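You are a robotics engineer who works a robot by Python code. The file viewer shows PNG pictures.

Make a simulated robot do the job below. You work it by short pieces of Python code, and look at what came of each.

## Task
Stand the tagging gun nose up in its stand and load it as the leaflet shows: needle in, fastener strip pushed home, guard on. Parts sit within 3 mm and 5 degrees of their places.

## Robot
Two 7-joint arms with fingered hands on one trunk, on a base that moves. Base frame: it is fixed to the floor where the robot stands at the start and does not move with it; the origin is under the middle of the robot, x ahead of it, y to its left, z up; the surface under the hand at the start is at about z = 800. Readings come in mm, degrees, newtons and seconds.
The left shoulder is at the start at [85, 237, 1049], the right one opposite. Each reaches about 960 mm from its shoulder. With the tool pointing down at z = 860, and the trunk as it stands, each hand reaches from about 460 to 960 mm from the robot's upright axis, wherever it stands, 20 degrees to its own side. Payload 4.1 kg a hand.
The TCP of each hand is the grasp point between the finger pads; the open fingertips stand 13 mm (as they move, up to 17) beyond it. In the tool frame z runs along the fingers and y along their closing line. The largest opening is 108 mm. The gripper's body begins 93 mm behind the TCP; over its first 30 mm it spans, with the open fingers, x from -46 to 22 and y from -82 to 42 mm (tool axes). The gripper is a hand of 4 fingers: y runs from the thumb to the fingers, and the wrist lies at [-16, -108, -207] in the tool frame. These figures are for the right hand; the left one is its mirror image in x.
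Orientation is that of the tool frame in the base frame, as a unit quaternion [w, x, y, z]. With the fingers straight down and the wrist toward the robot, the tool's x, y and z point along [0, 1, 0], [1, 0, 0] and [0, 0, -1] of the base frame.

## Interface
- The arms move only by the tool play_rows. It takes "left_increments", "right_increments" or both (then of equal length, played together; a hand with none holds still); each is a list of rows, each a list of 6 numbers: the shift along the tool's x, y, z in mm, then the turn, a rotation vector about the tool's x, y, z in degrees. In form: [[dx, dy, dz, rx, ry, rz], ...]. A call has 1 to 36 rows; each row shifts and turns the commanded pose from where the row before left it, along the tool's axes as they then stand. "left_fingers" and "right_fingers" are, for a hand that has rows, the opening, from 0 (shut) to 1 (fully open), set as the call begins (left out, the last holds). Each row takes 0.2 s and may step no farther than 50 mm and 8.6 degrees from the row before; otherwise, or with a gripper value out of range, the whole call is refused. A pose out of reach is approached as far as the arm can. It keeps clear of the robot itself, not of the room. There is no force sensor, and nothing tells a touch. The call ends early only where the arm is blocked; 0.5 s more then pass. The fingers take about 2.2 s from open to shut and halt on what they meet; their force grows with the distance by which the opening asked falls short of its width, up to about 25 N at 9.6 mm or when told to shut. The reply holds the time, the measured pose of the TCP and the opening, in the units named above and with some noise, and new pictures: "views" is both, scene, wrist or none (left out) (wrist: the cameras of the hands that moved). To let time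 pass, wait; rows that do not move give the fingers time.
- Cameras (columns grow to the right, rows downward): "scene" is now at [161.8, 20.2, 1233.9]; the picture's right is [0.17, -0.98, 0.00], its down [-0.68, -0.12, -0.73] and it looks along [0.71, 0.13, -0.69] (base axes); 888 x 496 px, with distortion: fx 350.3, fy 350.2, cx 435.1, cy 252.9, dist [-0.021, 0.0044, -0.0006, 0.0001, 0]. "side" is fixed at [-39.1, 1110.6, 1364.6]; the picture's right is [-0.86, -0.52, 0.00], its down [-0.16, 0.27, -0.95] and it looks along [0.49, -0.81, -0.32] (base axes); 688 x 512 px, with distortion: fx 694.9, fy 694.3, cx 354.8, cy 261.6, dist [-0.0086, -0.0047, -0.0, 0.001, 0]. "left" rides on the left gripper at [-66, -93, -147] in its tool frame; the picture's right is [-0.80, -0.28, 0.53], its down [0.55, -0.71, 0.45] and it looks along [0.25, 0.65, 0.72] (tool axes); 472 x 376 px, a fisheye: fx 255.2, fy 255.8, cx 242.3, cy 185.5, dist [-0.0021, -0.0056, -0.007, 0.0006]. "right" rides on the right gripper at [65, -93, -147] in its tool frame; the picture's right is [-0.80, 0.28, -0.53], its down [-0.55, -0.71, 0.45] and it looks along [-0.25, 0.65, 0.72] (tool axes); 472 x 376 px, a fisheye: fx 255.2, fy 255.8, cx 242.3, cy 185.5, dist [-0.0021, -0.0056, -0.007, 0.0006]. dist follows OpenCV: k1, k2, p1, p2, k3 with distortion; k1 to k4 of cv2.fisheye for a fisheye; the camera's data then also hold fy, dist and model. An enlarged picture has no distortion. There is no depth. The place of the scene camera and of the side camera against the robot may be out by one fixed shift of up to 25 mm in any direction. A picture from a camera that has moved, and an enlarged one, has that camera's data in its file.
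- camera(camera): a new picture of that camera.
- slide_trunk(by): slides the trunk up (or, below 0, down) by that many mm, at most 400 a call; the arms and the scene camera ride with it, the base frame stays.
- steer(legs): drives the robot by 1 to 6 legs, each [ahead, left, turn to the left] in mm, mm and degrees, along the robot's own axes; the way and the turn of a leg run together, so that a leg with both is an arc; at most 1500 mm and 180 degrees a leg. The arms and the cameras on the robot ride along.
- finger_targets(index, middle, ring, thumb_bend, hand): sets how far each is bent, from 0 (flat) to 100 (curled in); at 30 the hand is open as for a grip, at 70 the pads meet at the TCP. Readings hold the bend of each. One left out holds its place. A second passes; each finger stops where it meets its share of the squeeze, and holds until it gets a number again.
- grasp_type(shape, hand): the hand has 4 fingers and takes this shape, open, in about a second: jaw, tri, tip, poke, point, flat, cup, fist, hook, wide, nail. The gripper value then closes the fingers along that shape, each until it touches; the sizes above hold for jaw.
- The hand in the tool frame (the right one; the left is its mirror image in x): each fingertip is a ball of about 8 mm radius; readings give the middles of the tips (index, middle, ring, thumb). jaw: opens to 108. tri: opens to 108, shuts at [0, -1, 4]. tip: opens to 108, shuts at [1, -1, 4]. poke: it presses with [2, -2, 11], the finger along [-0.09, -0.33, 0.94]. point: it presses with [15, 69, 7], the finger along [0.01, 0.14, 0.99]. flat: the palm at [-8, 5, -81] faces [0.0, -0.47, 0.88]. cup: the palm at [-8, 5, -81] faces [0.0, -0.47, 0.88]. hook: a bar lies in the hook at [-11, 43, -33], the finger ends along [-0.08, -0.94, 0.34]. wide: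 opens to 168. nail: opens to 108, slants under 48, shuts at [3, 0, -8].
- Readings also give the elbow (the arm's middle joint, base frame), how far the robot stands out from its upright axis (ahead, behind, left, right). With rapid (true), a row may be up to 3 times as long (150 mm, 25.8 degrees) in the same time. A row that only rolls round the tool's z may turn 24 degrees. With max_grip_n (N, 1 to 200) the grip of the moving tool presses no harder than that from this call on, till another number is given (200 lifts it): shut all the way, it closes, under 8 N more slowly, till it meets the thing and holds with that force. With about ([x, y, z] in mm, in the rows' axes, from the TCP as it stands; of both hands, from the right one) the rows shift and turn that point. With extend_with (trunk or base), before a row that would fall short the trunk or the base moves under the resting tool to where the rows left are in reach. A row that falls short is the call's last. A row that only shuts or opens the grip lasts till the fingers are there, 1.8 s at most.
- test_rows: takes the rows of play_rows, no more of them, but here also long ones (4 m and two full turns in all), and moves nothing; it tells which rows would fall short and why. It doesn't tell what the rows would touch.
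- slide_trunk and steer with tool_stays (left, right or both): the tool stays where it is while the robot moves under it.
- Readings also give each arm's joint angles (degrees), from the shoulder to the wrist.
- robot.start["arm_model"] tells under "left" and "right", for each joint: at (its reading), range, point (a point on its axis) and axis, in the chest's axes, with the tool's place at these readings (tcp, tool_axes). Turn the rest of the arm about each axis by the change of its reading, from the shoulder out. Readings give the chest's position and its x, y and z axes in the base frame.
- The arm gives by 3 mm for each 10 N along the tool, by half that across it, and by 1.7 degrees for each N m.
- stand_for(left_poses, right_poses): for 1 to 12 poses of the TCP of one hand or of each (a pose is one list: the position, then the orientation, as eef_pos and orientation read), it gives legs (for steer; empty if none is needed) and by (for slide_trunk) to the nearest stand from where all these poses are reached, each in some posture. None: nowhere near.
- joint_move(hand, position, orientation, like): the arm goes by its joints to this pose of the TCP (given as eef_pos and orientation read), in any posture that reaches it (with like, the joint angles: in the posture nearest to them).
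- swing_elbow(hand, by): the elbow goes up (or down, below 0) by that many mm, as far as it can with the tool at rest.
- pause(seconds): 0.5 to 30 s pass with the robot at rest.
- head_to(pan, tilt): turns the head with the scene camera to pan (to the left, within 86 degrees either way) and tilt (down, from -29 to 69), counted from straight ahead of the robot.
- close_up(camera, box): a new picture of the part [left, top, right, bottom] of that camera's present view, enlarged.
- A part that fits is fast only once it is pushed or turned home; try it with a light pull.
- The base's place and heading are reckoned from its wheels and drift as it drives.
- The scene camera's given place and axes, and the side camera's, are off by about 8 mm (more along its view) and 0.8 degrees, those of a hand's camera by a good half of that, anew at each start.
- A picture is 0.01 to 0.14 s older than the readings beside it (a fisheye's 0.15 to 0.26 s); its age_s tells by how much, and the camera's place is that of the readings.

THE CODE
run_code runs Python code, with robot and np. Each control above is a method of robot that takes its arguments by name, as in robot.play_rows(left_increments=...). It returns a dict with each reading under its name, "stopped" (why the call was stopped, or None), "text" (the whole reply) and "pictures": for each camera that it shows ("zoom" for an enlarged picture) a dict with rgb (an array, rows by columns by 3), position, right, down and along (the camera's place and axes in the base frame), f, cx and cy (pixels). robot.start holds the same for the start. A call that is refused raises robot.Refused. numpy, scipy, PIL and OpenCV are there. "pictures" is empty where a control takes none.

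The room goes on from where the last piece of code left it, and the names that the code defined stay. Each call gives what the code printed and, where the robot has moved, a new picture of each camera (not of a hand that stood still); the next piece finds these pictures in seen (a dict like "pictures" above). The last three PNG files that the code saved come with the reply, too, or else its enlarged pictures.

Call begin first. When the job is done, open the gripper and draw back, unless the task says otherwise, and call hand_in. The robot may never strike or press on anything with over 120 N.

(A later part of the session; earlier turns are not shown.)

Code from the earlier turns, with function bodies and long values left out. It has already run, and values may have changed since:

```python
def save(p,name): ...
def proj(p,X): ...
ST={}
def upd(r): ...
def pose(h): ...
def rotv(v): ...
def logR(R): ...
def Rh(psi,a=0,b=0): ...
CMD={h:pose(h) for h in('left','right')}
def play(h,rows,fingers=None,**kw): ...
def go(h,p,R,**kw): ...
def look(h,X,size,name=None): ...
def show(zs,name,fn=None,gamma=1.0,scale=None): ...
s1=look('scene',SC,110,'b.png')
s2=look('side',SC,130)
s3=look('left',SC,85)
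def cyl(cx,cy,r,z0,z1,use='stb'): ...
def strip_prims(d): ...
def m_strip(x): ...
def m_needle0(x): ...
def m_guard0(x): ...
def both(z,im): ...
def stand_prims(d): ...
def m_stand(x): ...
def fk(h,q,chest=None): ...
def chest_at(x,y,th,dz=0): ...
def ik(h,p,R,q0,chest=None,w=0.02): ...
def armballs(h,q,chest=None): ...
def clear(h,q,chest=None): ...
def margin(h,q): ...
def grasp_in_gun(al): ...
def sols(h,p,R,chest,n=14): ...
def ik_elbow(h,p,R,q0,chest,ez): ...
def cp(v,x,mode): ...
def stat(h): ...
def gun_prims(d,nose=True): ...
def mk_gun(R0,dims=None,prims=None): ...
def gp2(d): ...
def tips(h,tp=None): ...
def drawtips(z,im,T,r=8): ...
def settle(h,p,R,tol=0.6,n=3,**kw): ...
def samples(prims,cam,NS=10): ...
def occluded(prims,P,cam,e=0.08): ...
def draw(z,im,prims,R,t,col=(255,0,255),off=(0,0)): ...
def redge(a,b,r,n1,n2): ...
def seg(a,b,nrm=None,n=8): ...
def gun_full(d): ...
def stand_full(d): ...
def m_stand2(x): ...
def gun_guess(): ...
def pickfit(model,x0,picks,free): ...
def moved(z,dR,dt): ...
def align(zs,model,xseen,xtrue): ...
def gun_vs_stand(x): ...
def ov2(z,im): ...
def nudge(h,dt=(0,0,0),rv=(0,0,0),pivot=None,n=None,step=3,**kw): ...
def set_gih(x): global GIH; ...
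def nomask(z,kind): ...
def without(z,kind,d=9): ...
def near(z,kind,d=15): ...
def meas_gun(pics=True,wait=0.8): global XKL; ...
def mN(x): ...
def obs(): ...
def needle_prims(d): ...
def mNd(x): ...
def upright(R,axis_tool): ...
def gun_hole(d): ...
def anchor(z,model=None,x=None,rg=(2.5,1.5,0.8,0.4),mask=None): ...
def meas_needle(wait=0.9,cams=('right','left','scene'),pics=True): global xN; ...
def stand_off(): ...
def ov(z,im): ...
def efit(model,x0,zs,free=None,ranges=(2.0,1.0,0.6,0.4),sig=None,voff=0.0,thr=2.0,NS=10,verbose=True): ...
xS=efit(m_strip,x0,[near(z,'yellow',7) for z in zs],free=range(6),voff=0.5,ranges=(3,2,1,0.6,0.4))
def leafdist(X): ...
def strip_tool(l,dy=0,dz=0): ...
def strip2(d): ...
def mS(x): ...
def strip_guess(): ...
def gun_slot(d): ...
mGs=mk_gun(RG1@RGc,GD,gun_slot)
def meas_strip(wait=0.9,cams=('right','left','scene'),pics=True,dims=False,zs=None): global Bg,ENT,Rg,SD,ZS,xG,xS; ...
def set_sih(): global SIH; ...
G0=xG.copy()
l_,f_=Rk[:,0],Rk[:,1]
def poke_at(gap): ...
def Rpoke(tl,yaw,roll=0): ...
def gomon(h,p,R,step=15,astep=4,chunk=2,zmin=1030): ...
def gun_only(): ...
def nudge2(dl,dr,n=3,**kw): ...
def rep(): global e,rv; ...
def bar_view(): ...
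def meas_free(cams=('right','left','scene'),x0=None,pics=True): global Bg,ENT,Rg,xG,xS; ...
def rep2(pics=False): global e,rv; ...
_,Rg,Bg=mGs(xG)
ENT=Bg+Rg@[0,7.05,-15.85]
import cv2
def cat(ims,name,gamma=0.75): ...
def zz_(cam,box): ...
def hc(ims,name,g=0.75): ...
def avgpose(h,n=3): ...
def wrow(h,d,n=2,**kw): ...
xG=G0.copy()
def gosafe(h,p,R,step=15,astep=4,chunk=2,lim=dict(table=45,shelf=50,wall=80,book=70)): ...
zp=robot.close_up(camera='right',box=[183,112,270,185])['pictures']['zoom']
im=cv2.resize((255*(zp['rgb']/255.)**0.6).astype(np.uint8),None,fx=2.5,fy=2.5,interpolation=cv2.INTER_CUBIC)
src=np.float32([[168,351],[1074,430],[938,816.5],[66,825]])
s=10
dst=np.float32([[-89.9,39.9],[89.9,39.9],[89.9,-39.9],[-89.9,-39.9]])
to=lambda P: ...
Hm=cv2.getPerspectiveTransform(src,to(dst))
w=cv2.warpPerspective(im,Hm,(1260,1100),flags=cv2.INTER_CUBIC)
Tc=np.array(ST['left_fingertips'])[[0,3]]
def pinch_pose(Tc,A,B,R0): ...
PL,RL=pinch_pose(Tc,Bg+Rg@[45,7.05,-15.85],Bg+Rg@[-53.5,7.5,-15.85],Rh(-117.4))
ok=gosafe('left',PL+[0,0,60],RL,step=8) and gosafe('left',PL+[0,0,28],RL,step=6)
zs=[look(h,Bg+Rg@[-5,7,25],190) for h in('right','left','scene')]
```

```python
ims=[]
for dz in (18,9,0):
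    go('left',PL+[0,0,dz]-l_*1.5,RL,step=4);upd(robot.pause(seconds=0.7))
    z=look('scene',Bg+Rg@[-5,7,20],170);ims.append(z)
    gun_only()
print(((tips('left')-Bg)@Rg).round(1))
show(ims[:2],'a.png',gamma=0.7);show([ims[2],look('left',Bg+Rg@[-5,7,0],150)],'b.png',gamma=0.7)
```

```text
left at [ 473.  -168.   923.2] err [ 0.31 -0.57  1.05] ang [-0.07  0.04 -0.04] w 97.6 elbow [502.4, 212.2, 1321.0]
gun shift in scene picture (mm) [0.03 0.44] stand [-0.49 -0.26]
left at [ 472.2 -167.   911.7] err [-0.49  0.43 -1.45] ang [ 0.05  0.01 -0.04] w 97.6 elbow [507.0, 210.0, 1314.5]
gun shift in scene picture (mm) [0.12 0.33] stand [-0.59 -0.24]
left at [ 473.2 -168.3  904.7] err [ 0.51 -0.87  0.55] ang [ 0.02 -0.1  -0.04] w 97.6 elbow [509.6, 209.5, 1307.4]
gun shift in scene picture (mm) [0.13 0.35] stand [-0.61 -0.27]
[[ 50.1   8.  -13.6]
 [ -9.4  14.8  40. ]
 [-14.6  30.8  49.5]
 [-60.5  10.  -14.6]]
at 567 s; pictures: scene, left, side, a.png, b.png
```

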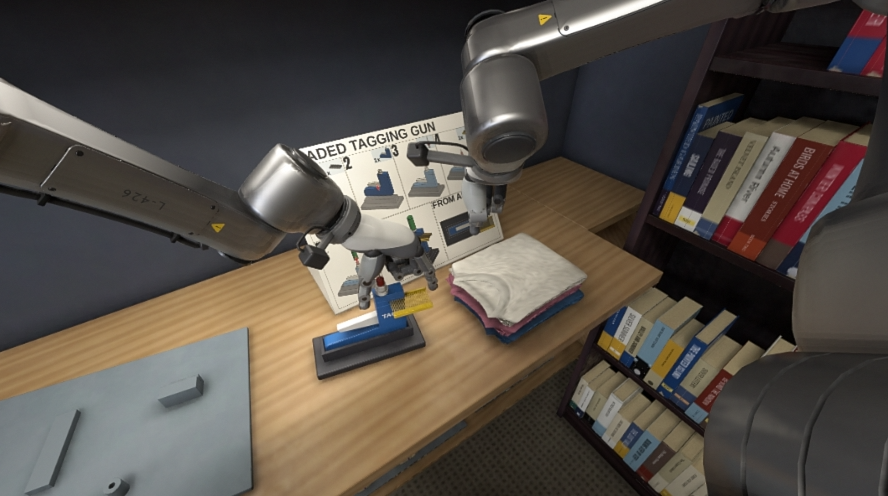

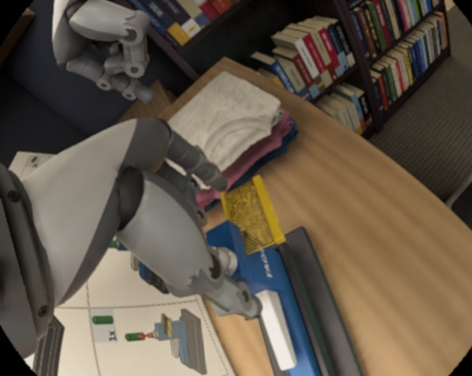

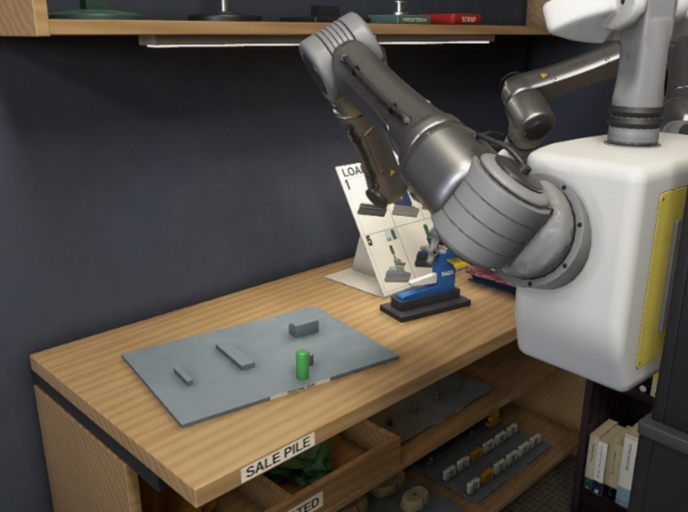

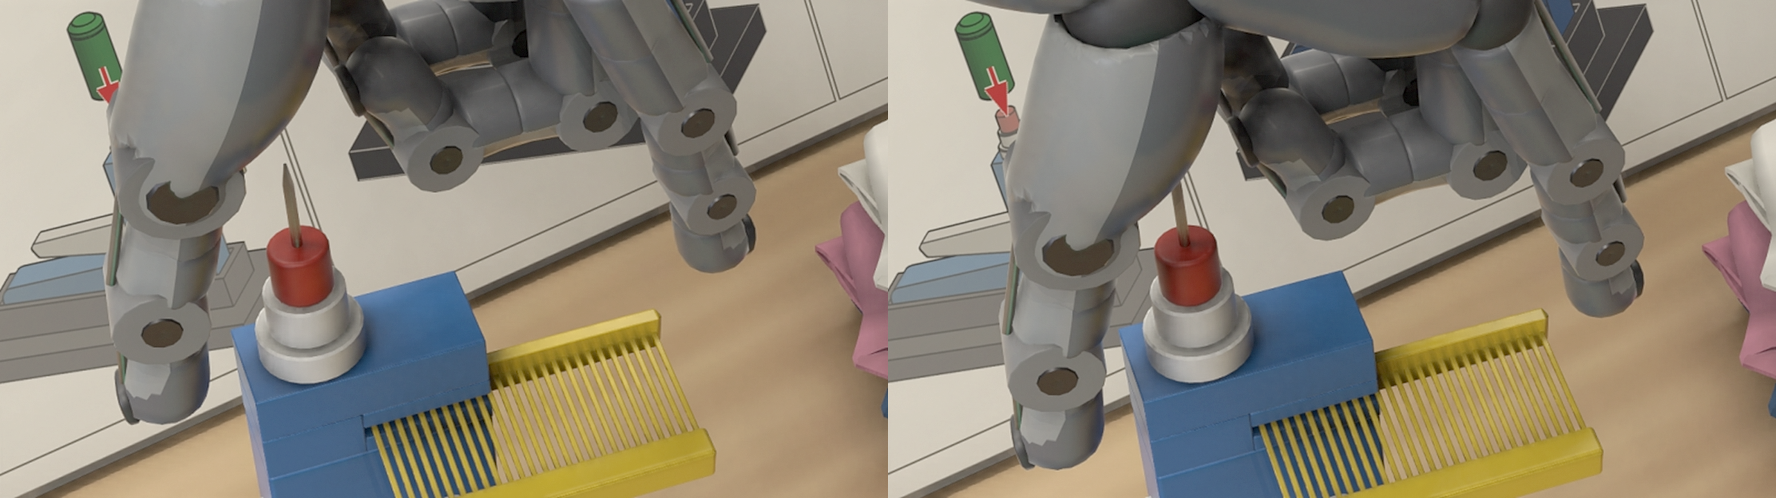

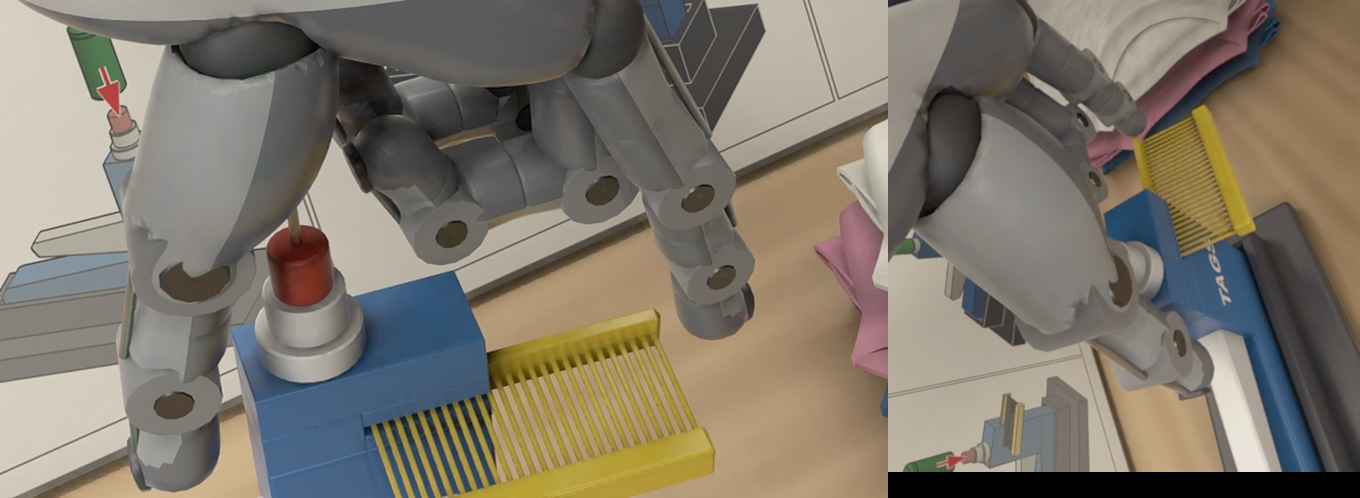

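```python
wrow('left',l_*1.0-f_*1.0+[0,0,-1.3],2)
CMD['left']=pose('left');play('left',[[0]*6]*5,fingers=0.825)
def pin_view(pics=True):
    global xG,xS,Rg,Bg,ENT
    upd(robot.pause(seconds=0.8))
    e,rv=meas_free(cams=('left','scene'),pics=False)
    print('tips',((tips('left')[[0,3]]-Bg)@Rg).round(1).tolist(),'w',ST['left_grip_width'],[ST['left_fingertips'][i] for i in (0,3)])
    gun_only()
    if not pics: return
    zs=[look(h,Bg+Rg@[-3,0,-10],130 if h=='left' else 165) for h in('left','scene')]
    za=[]
    for z in zs:
        q=near(z,'blue',41);q['mask']=q['mask']*without(z,'yellow',7)['mask'];za.append(anchor(z,mGs,xG,mask=q)[0])
    def ov(z,im):
        for l in(45,-53.5):
            C=Bg+Rg@[l,7.05,-15.85];uv=proj(z,C)[0];r=7.5*z['f']/np.linalg.norm(C-z['position'])
            cv2.circle(im,(int(round(uv[0])),int(round(uv[1]))),int(round(r)),(255,0,255),1);cv2.circle(im,(int(round(uv[0])),int(round(uv[1]))),1,(255,0,255),1)
        draw(z,im,*mS(xS),col=(0,255,0))
    show(za,'a.png',ov,0.65)
    return za
za=pin_view()
```

```text
fit [ 484.05 -152.45  901.23   -3.62   -7.12    0.04   62.06    2.83    8.83   35.75    6.51    7.22    1.  ] n [105, 111] med 0.091 
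gun [ 466.63 -171.5   916.78    0.53    0.61    0.13] lead end (l,y,z) [-24.85  -0.09   0.3 ] roll,pitch,yaw [ 8.49 -0.05 -0.01]
tips [[49.8, 5.7, -15.0], [-55.2, 7.5, -15.6]] w 89.0 [[-0.1, 53.5, 3.6], [6.2, -51.3, 2.4]]
gun shift in scene picture (mm) [ 0.35 -0.26] stand [-0.47  0.24]
at 571 s; pictures: scene, left, side, a.png
```

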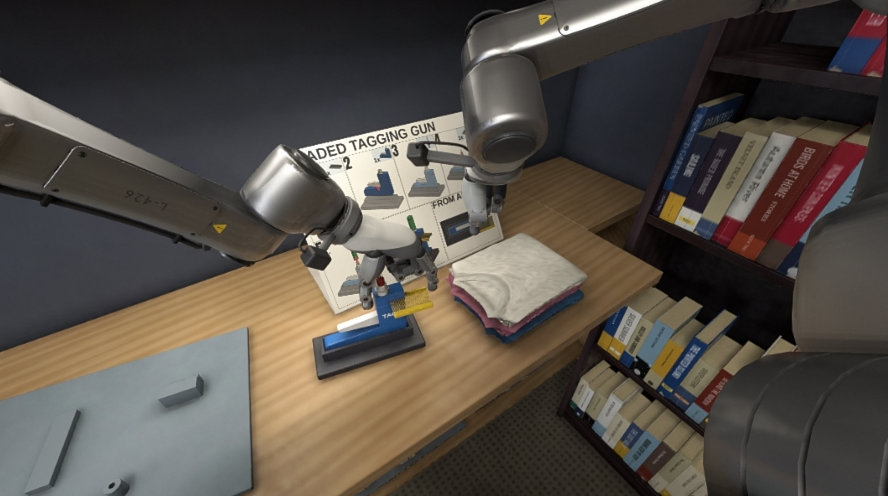

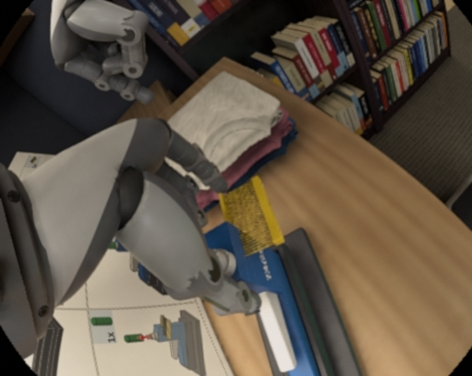

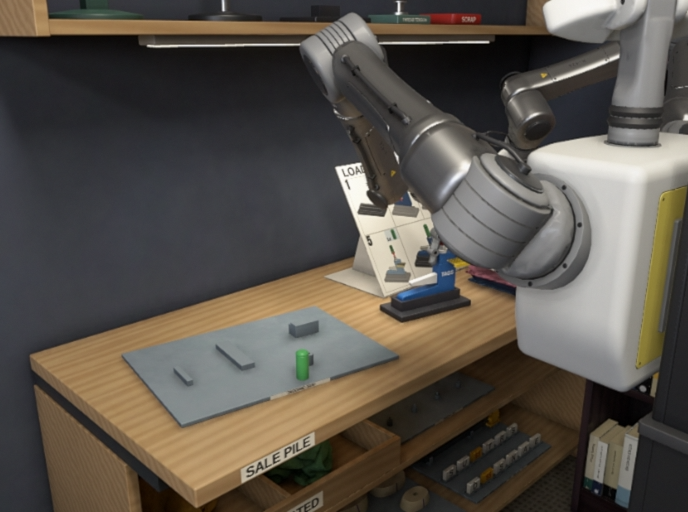

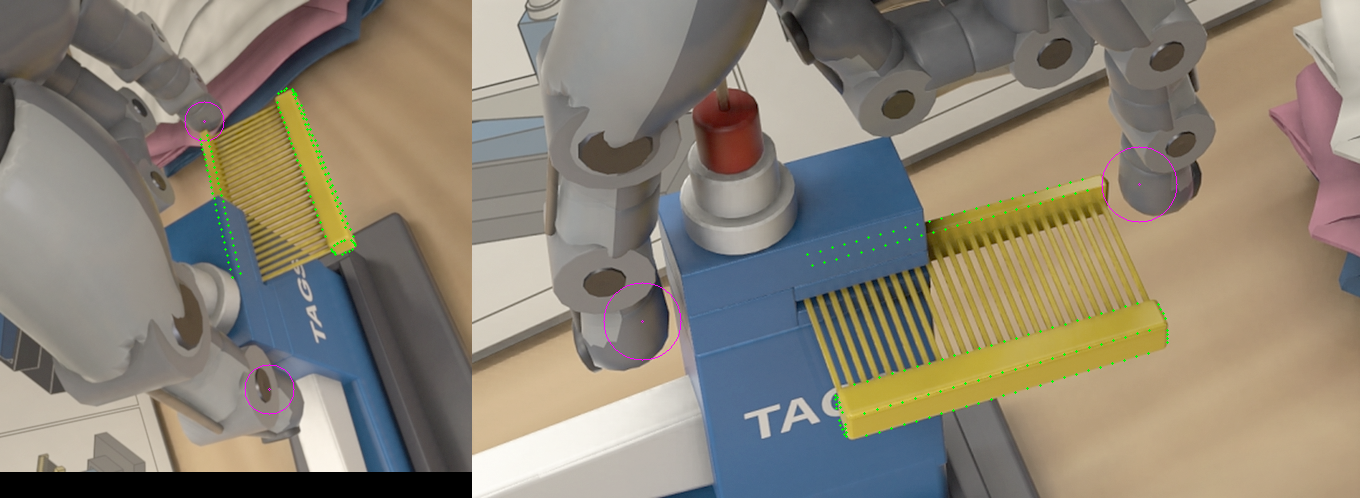

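```python
xG=G0.copy();_,Rg,Bg=mGs(xG)
CMD['left']=pose('left');play('left',[[0]*6]*8,fingers=0.0,max_grip_n=5)
za=pin_view()
```

```text
fit [ 484.48 -152.55  902.36   -6.89  -12.92    1.18   62.06    2.83    8.83   35.75    6.51    7.22    1.  ] n [80, 75] med 0.057 
gun [ 466.96 -171.56  916.52    0.56    0.75    0.09] lead end (l,y,z) [-24.89   0.01   1.74] roll,pitch,yaw [15.28 -0.26  1.19]
tips [[43.3, 4.7, -16.4], [-52.2, 6.0, -16.2]] w 82.3 [[-0.4, 46.7, 5.3], [4.9, -48.6, 3.5]]
gun shift in scene picture (mm) [-0.12 -0.02] stand [-0.36  0.09]
at 582 s; pictures: scene, left, side, a.png
```

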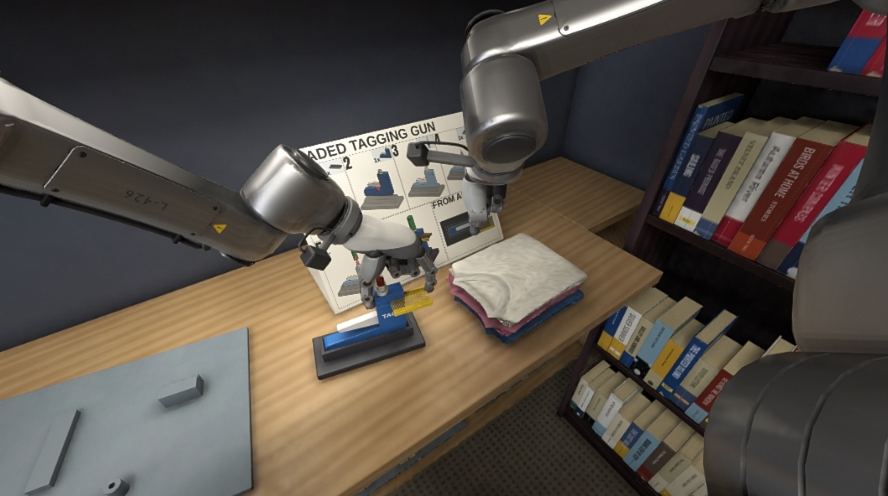

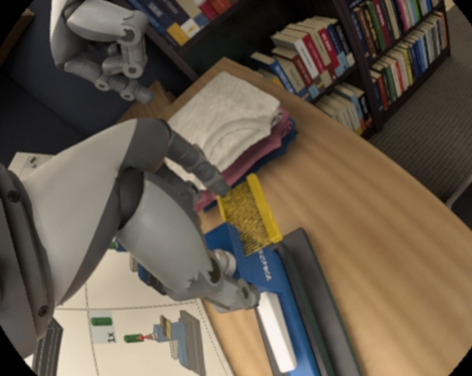

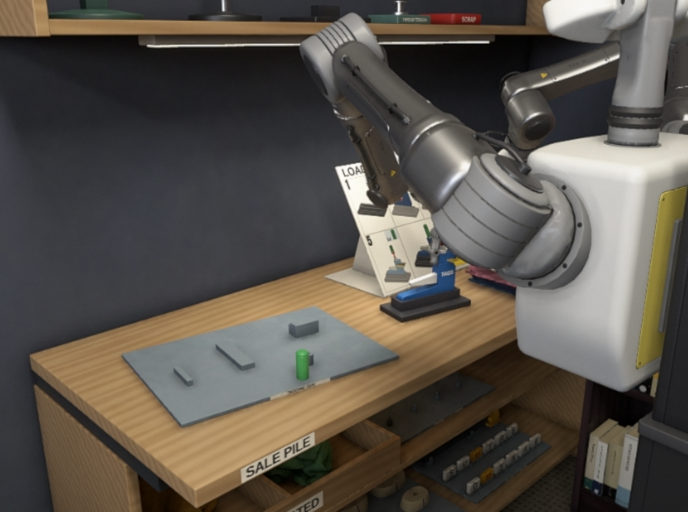

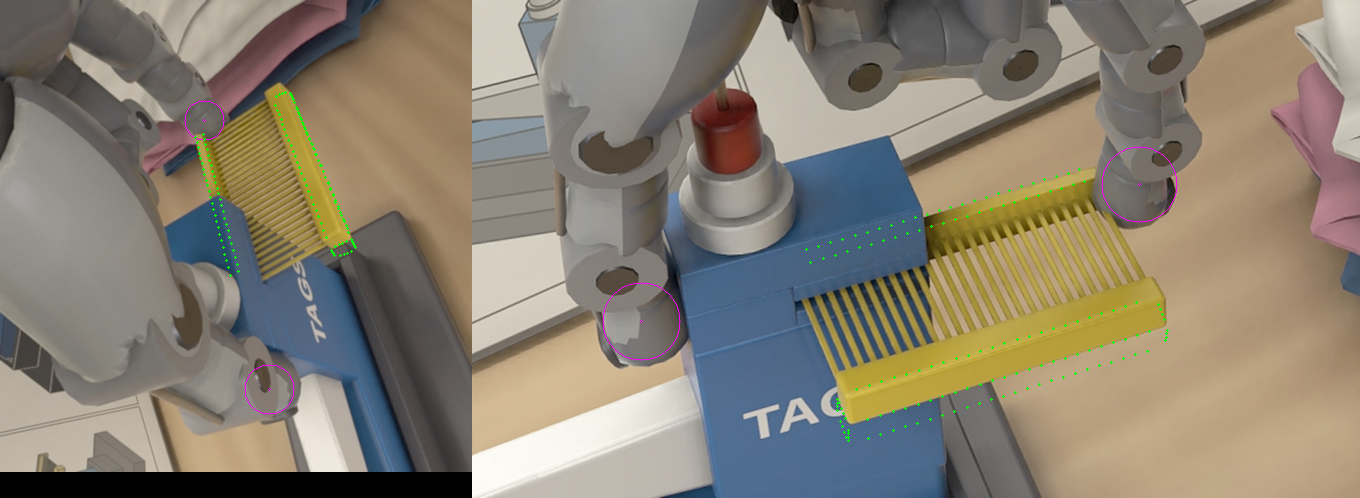

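```python
XL=np.r_[ENT-l_*25.6,0,0,0,xS[6:]]
xG=G0.copy();_,Rg,Bg=mGs(xG)
e,rv=meas_free(cams=('left','scene'),x0=XL,pics=True)
save(bar_view(),'c.png')
```

```text
fit [ 484.34 -152.16  900.98   -0.54    0.25    1.47   62.06    2.83    8.83   35.75    6.51    7.22    1.  ] n [109, 112] med 0.072 
gun [ 466.88 -171.48  916.54    0.5     0.72    0.02] lead end (l,y,z) [-25.16  -0.2    0.35] roll,pitch,yaw [ 0.61 -0.64  1.51]
at 586 s; pictures: a.png, c.png
```

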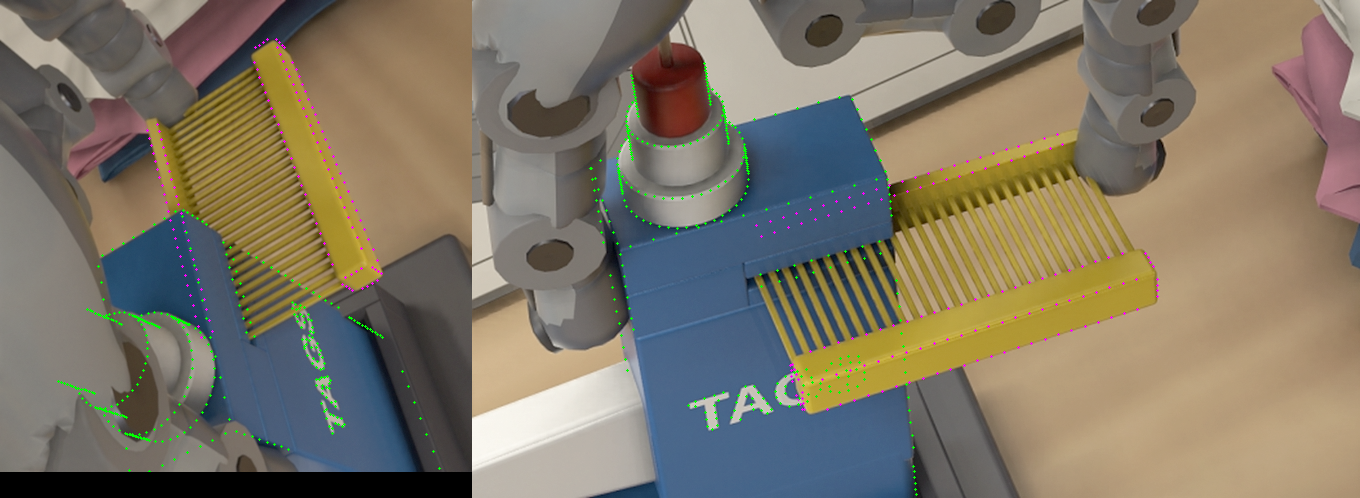

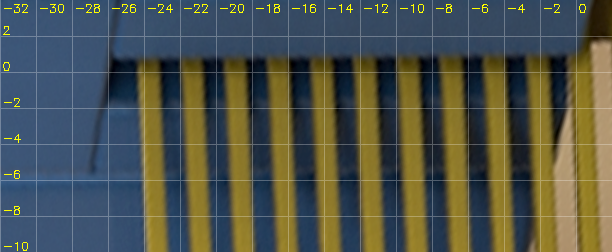

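```python
def chk(name='c.png'):
    global xG,Rg,Bg
    upd(robot.pause(seconds=0.8));xG=G0.copy();_,Rg,Bg=mGs(xG)
    meas_free(cams=('left','scene'),x0=XL,pics=True)
    print('tips',((tips('left')[[0,3]]-Bg)@Rg).round(1).tolist(),'w',ST['left_grip_width'],[ST['left_fingertips'][i] for i in (0,3)])
    save(bar_view(),name);gun_only()
CMD['left']=pose('left');play('left',[[0]*6]*8,fingers=0.0,max_grip_n=12)
chk()
```

```text
fit [ 483.78 -151.7   900.96   -0.23   -0.13    3.03   62.06    2.83    8.83   35.75    6.51    7.22    1.  ] n [113, 112] med 0.06 
gun [ 466.73 -171.41  916.57    0.49    0.65    0.02] lead end (l,y,z) [-25.31  -0.77   0.27] roll,pitch,yaw [ 0.74 -0.22  3.07]
tips [[42.2, 4.8, -15.9], [-51.7, 6.0, -16.0]] w 79.9 [[-0.6, 45.6, 4.7], [4.7, -48.1, 3.2]]
gun shift in scene picture (mm) [-0.   -0.17] stand [-0.37  0.24]
at 594 s; pictures: scene, side, a.png, c.png
```

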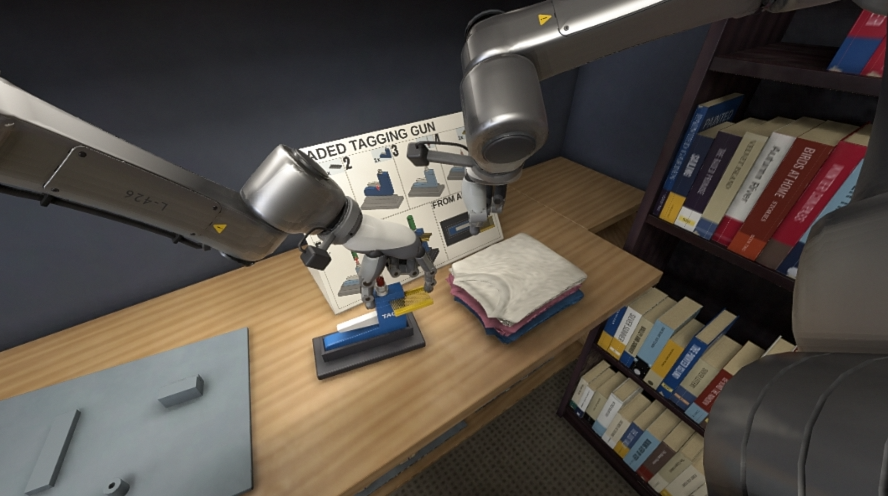

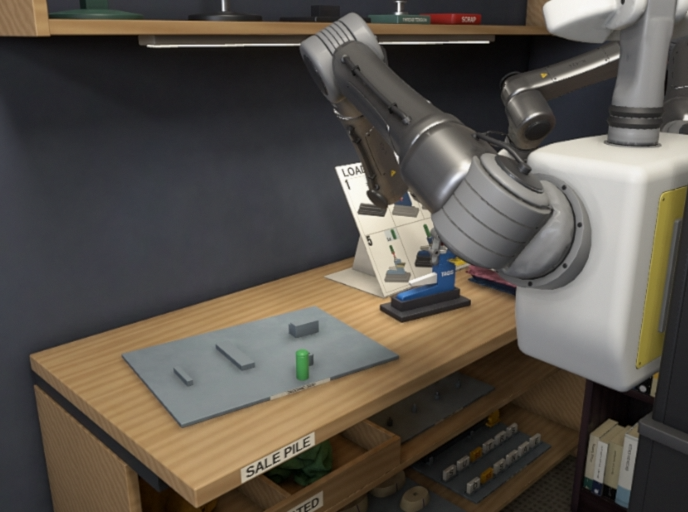

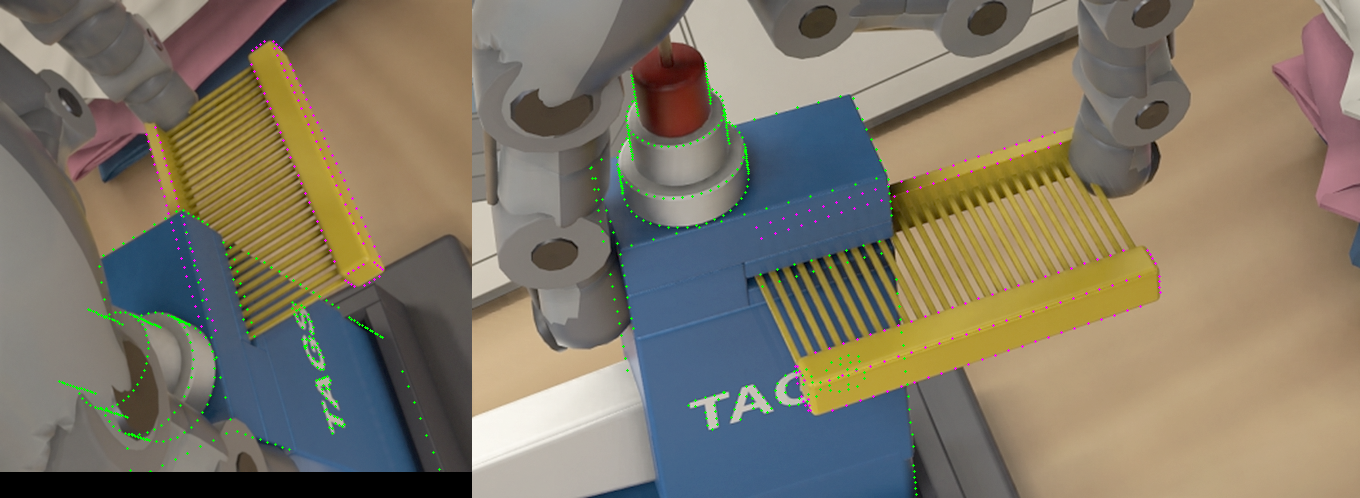

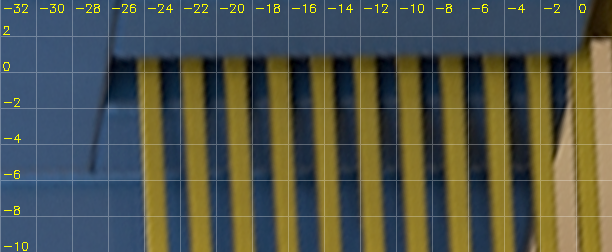

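```python
th=tips('left')[3]
nudge('left',(0,0,0),(0,0,-2.0),pivot=th,n=4)
chk()
```

```text
fit [ 483.34 -151.29  901.06   -0.08   -0.75    0.38   62.06    2.83    8.83   35.75    6.51    7.22    1.  ] n [114, 114] med 0.048 
gun [ 466.28 -171.14  916.38    0.33    0.32    0.02] lead end (l,y,z) [-25.43  -0.91   0.51] roll,pitch,yaw [0.85 0.21 0.42]
tips [[40.9, 1.5, -15.1], [-50.5, 5.1, -15.9]] w 79.1 [[-0.1, 44.9, 3.8], [4.3, -46.4, 3.2]]
gun shift in scene picture (mm) [0.17 0.12] stand [-0.43  0.24]
at 602 s; pictures: scene, side, a.png, c.png
```

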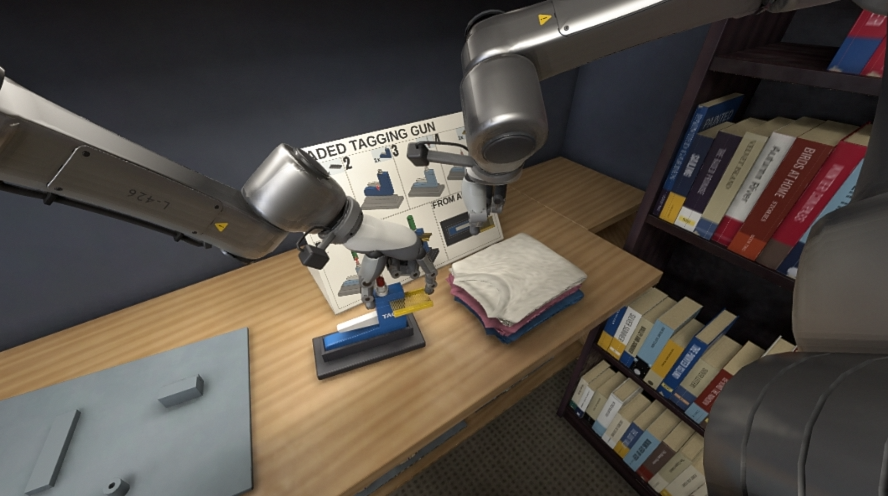

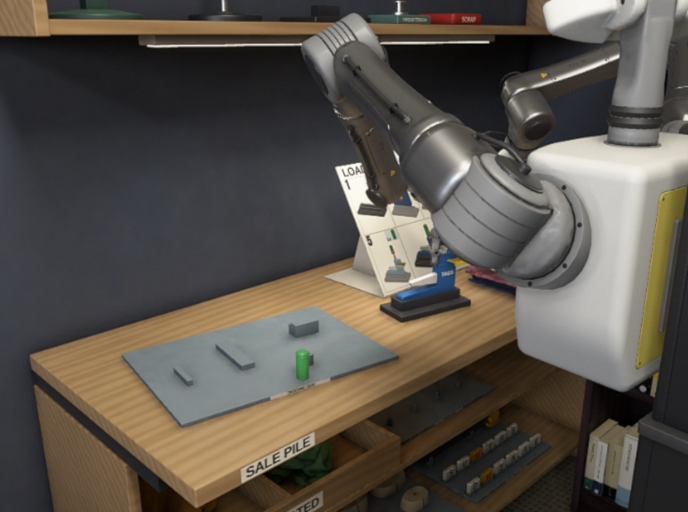

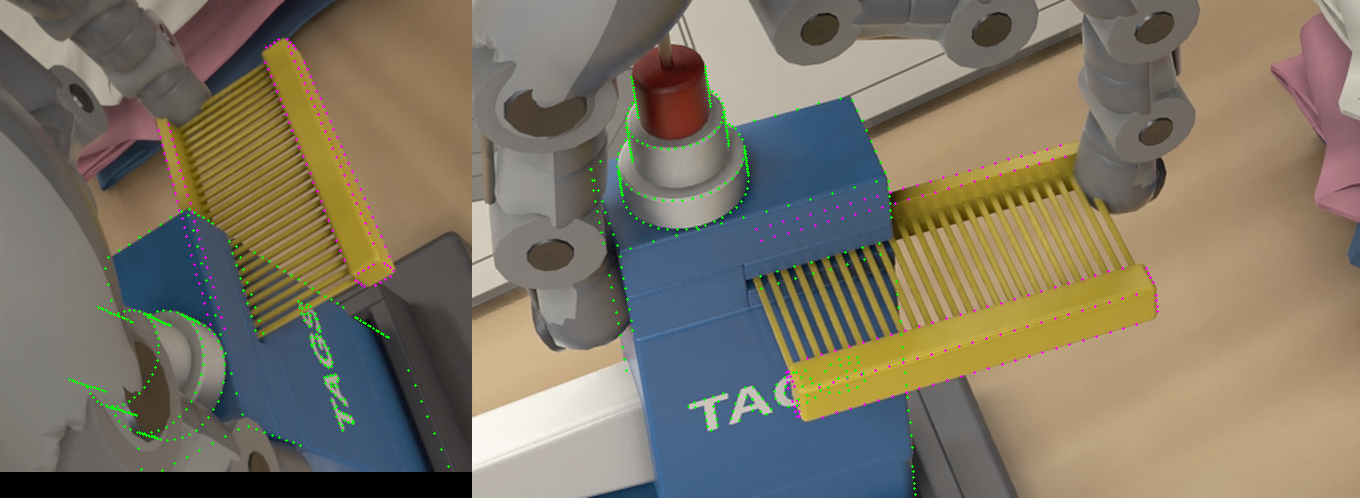

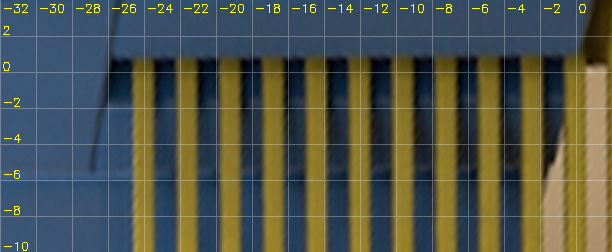

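```python
CMD['left']=pose('left');play('left',[[0]*6]*6,fingers=0.0,max_grip_n=18)
print(ST['left_grip_width'],[ST['left_fingertips'][i] for i in (0,3)])
play('left',[[0]*6]*8,fingers=0.0,max_grip_n=25)
chk()
```

```text
78.1 [[-0.5, 45.3, 3.7], [4.3, -46.4, 3.2]]
fit [ 483.43 -151.34  900.93   -0.21   -0.36   -0.14   62.06    2.83    8.83   35.75    6.51    7.22    1.  ] n [114, 112] med 0.05 
gun [ 466.33 -171.17  916.4     0.42    0.47    0.01] lead end (l,y,z) [-25.43  -0.83   0.37] roll,pitch,yaw [ 0.74 -0.09 -0.1 ]
tips [[41.3, 1.1, -14.9], [-50.5, 5.1, -15.8]] w 77.5 [[-0.5, 45.3, 3.7], [4.3, -46.4, 3.2]]
gun shift in scene picture (mm) [0.27 0.55] stand [-0.56 -0.19]
at 612 s; pictures: scene, side, a.png, c.png
```

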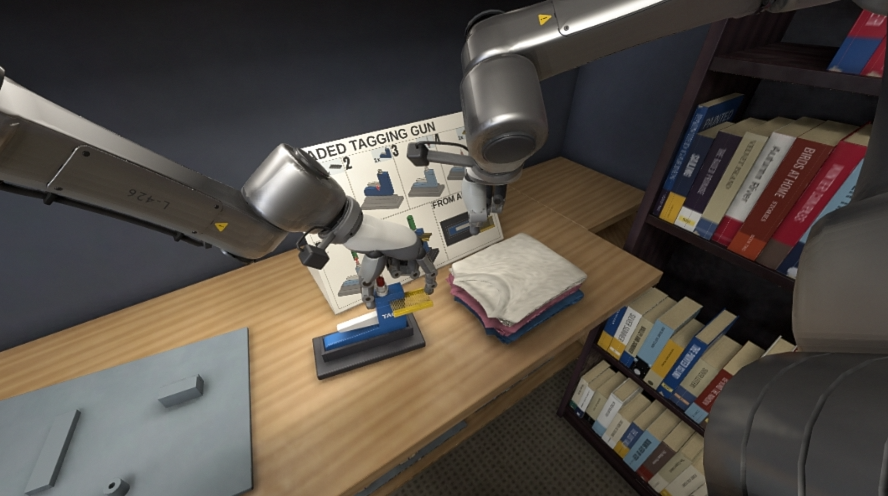

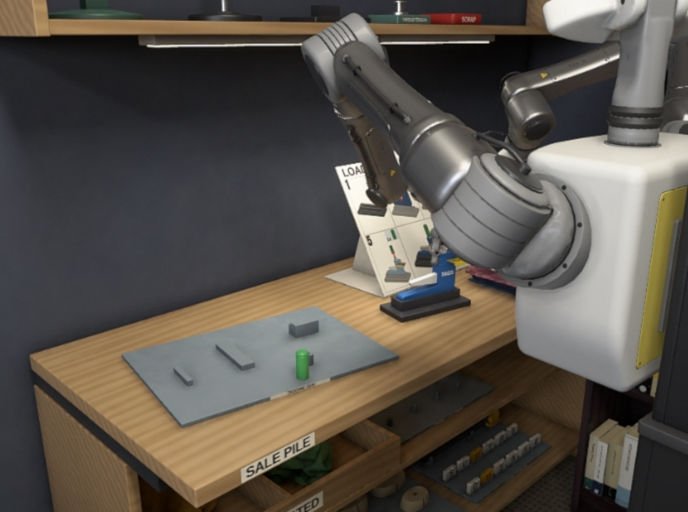

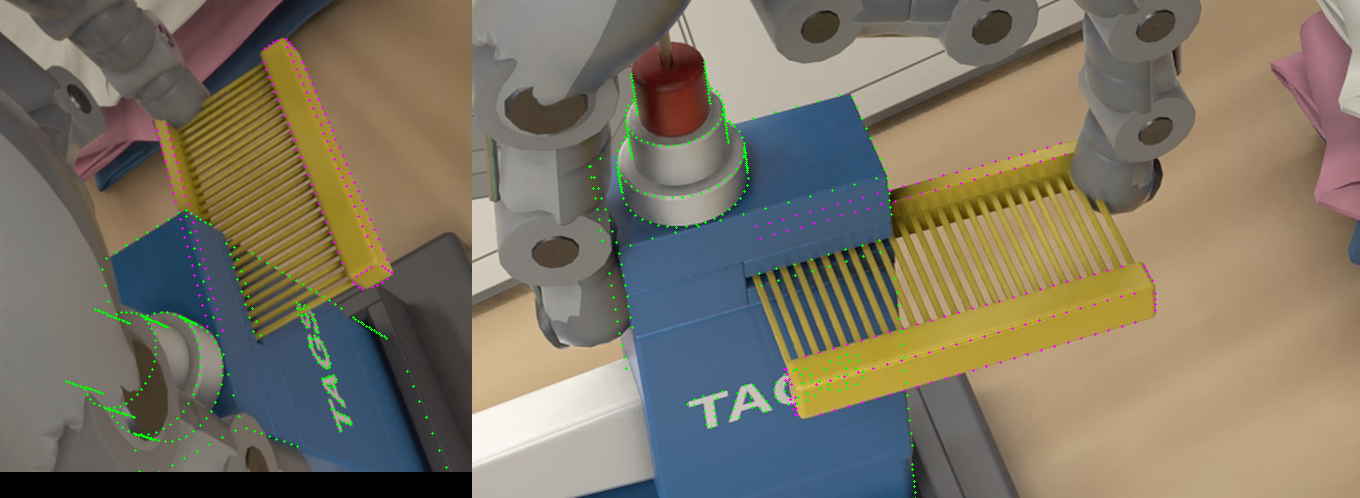

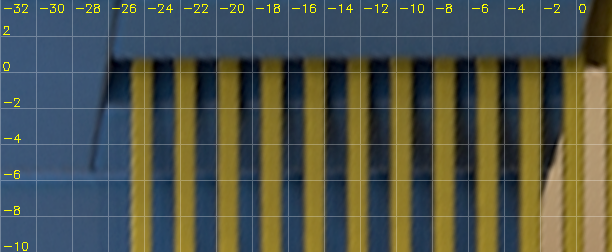

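```python
CMD['left']=pose('left');play('left',[[0]*6]*4,fingers=0.0,max_grip_n=10)
play('left',[[0]*6]*6,fingers=0.86)
upd(robot.pause(seconds=1))
xG=G0.copy();_,Rg,Bg=mGs(xG)
XD=np.r_[ENT-l_*25.6,l_*7.7,xS[6:]]
meas_free(cams=('left','scene'),x0=XD,pics=False)
chk()
```

```text
fit [ 483.98 -151.76  901.07   -4.03   -7.06    0.11   62.06    2.83    8.83   35.75    6.51    7.22    1.  ] n [106, 112] med 0.067 
gun [ 466.42 -171.2   916.62    0.42    0.52   -0.  ] lead end (l,y,z) [-25.3   -0.23   0.32] roll,pitch,yaw [ 8.49 -0.37  0.18]
fit [ 483.95 -151.71  900.98   -4.01   -6.93    0.11   62.06    2.83    8.83   35.75    6.51    7.22    1.  ] n [106, 113] med 0.066 
gun [ 466.4  -171.15  916.6     0.42    0.52    0.04] lead end (l,y,z) [-25.29  -0.22   0.25] roll,pitch,yaw [ 8.37 -0.42  0.15]
tips [[49.8, 2.0, -15.9], [-57.8, 6.3, -15.9]] w 92.5 [[0.4, 53.8, 4.4], [5.6, -53.7, 2.9]]
gun shift in scene picture (mm) [ 0.06 -0.04] stand [-0.41  0.18]
at 619 s; pictures: scene, left, side, a.png, c.png
```

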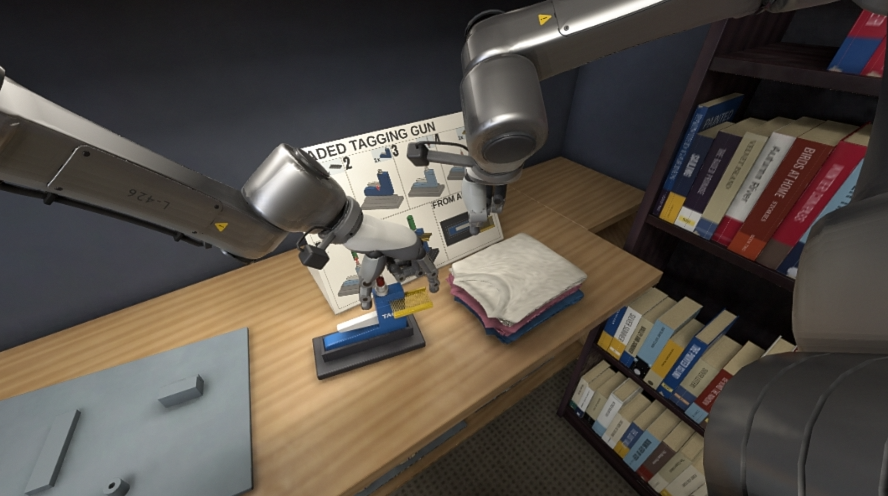

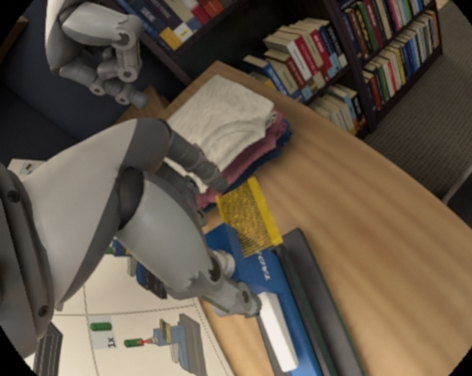

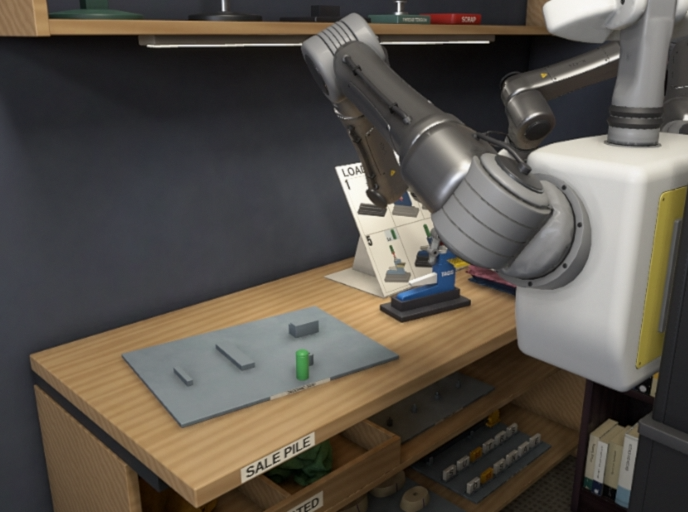

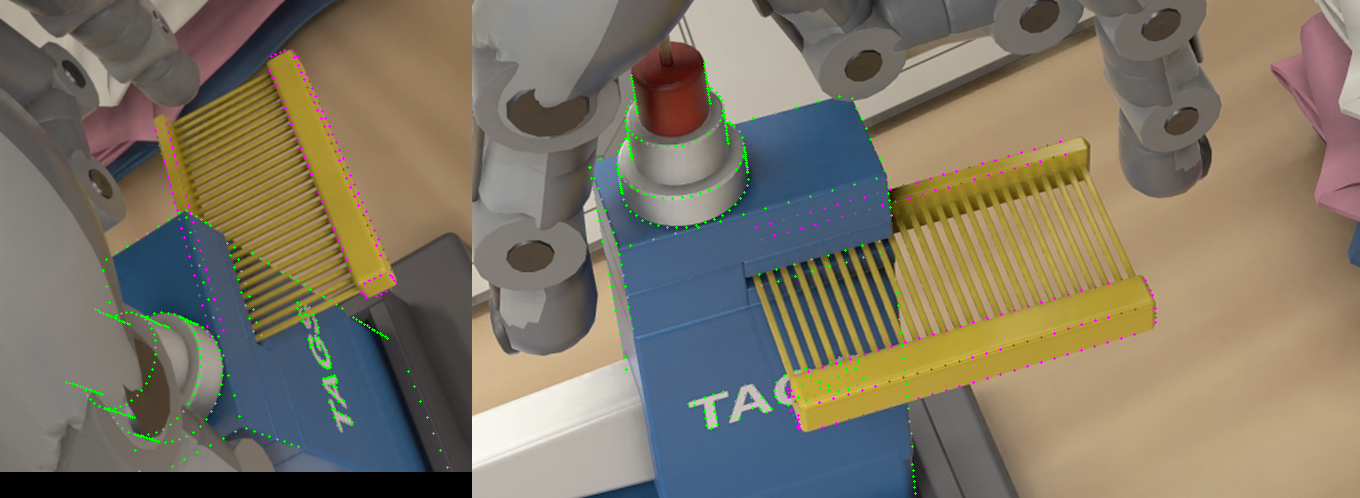

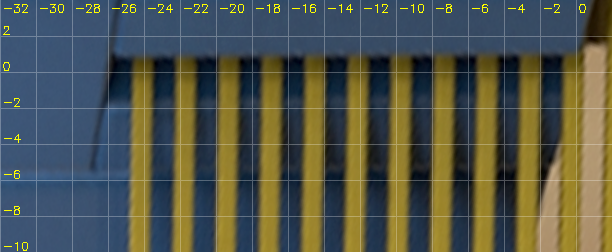

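```python
xG=G0.copy();_,Rg,Bg=mGs(xG)
CMD['left']=pose('left');play('left',[[0]*6]*3,fingers=0.9)
p,R=pose('left')
gosafe('left',p+[0,0,35],R,step=6);gosafe('left',p+[0,0,85]-l_*10,Rh(-117,-8),step=10)
def crop(z,box,k): return cv2.resize(z['rgb'][box[1]:box[3],box[0]:box[2]],None,fx=k,fy=k,interpolation=cv2.INTER_CUBIC)
hc([crop(s1,[310,50,410,150],4),crop(s1,[680,285,780,385],4),crop(s2,[165,205,265,305],4),crop(s2,[430,130,530,230],4)],'a.png',1)
hc([crop(s3,[225,20,325,120],4),crop(s3,[50,240,150,340],4)],'b.png',1)
```

```text
err [ 2.   0.2 -0.3]
left [ 123.   18. -127.   93.   22.   23.   88.] elbow [494.1, 208.3, 1335.6] {'table': 240, 'shelf': 108, 'wall': 278, 'book': 565}
err [-1.6  -0.88 -0.8 ]
left [ 122.   26. -122.   97.   22.   23.   85.] elbow [515.8, 254.5, 1344.8] {'table': 266, 'shelf': 98, 'wall': 278, 'book': 598}
at 625 s; pictures: scene, left, side, a.png, b.png
```

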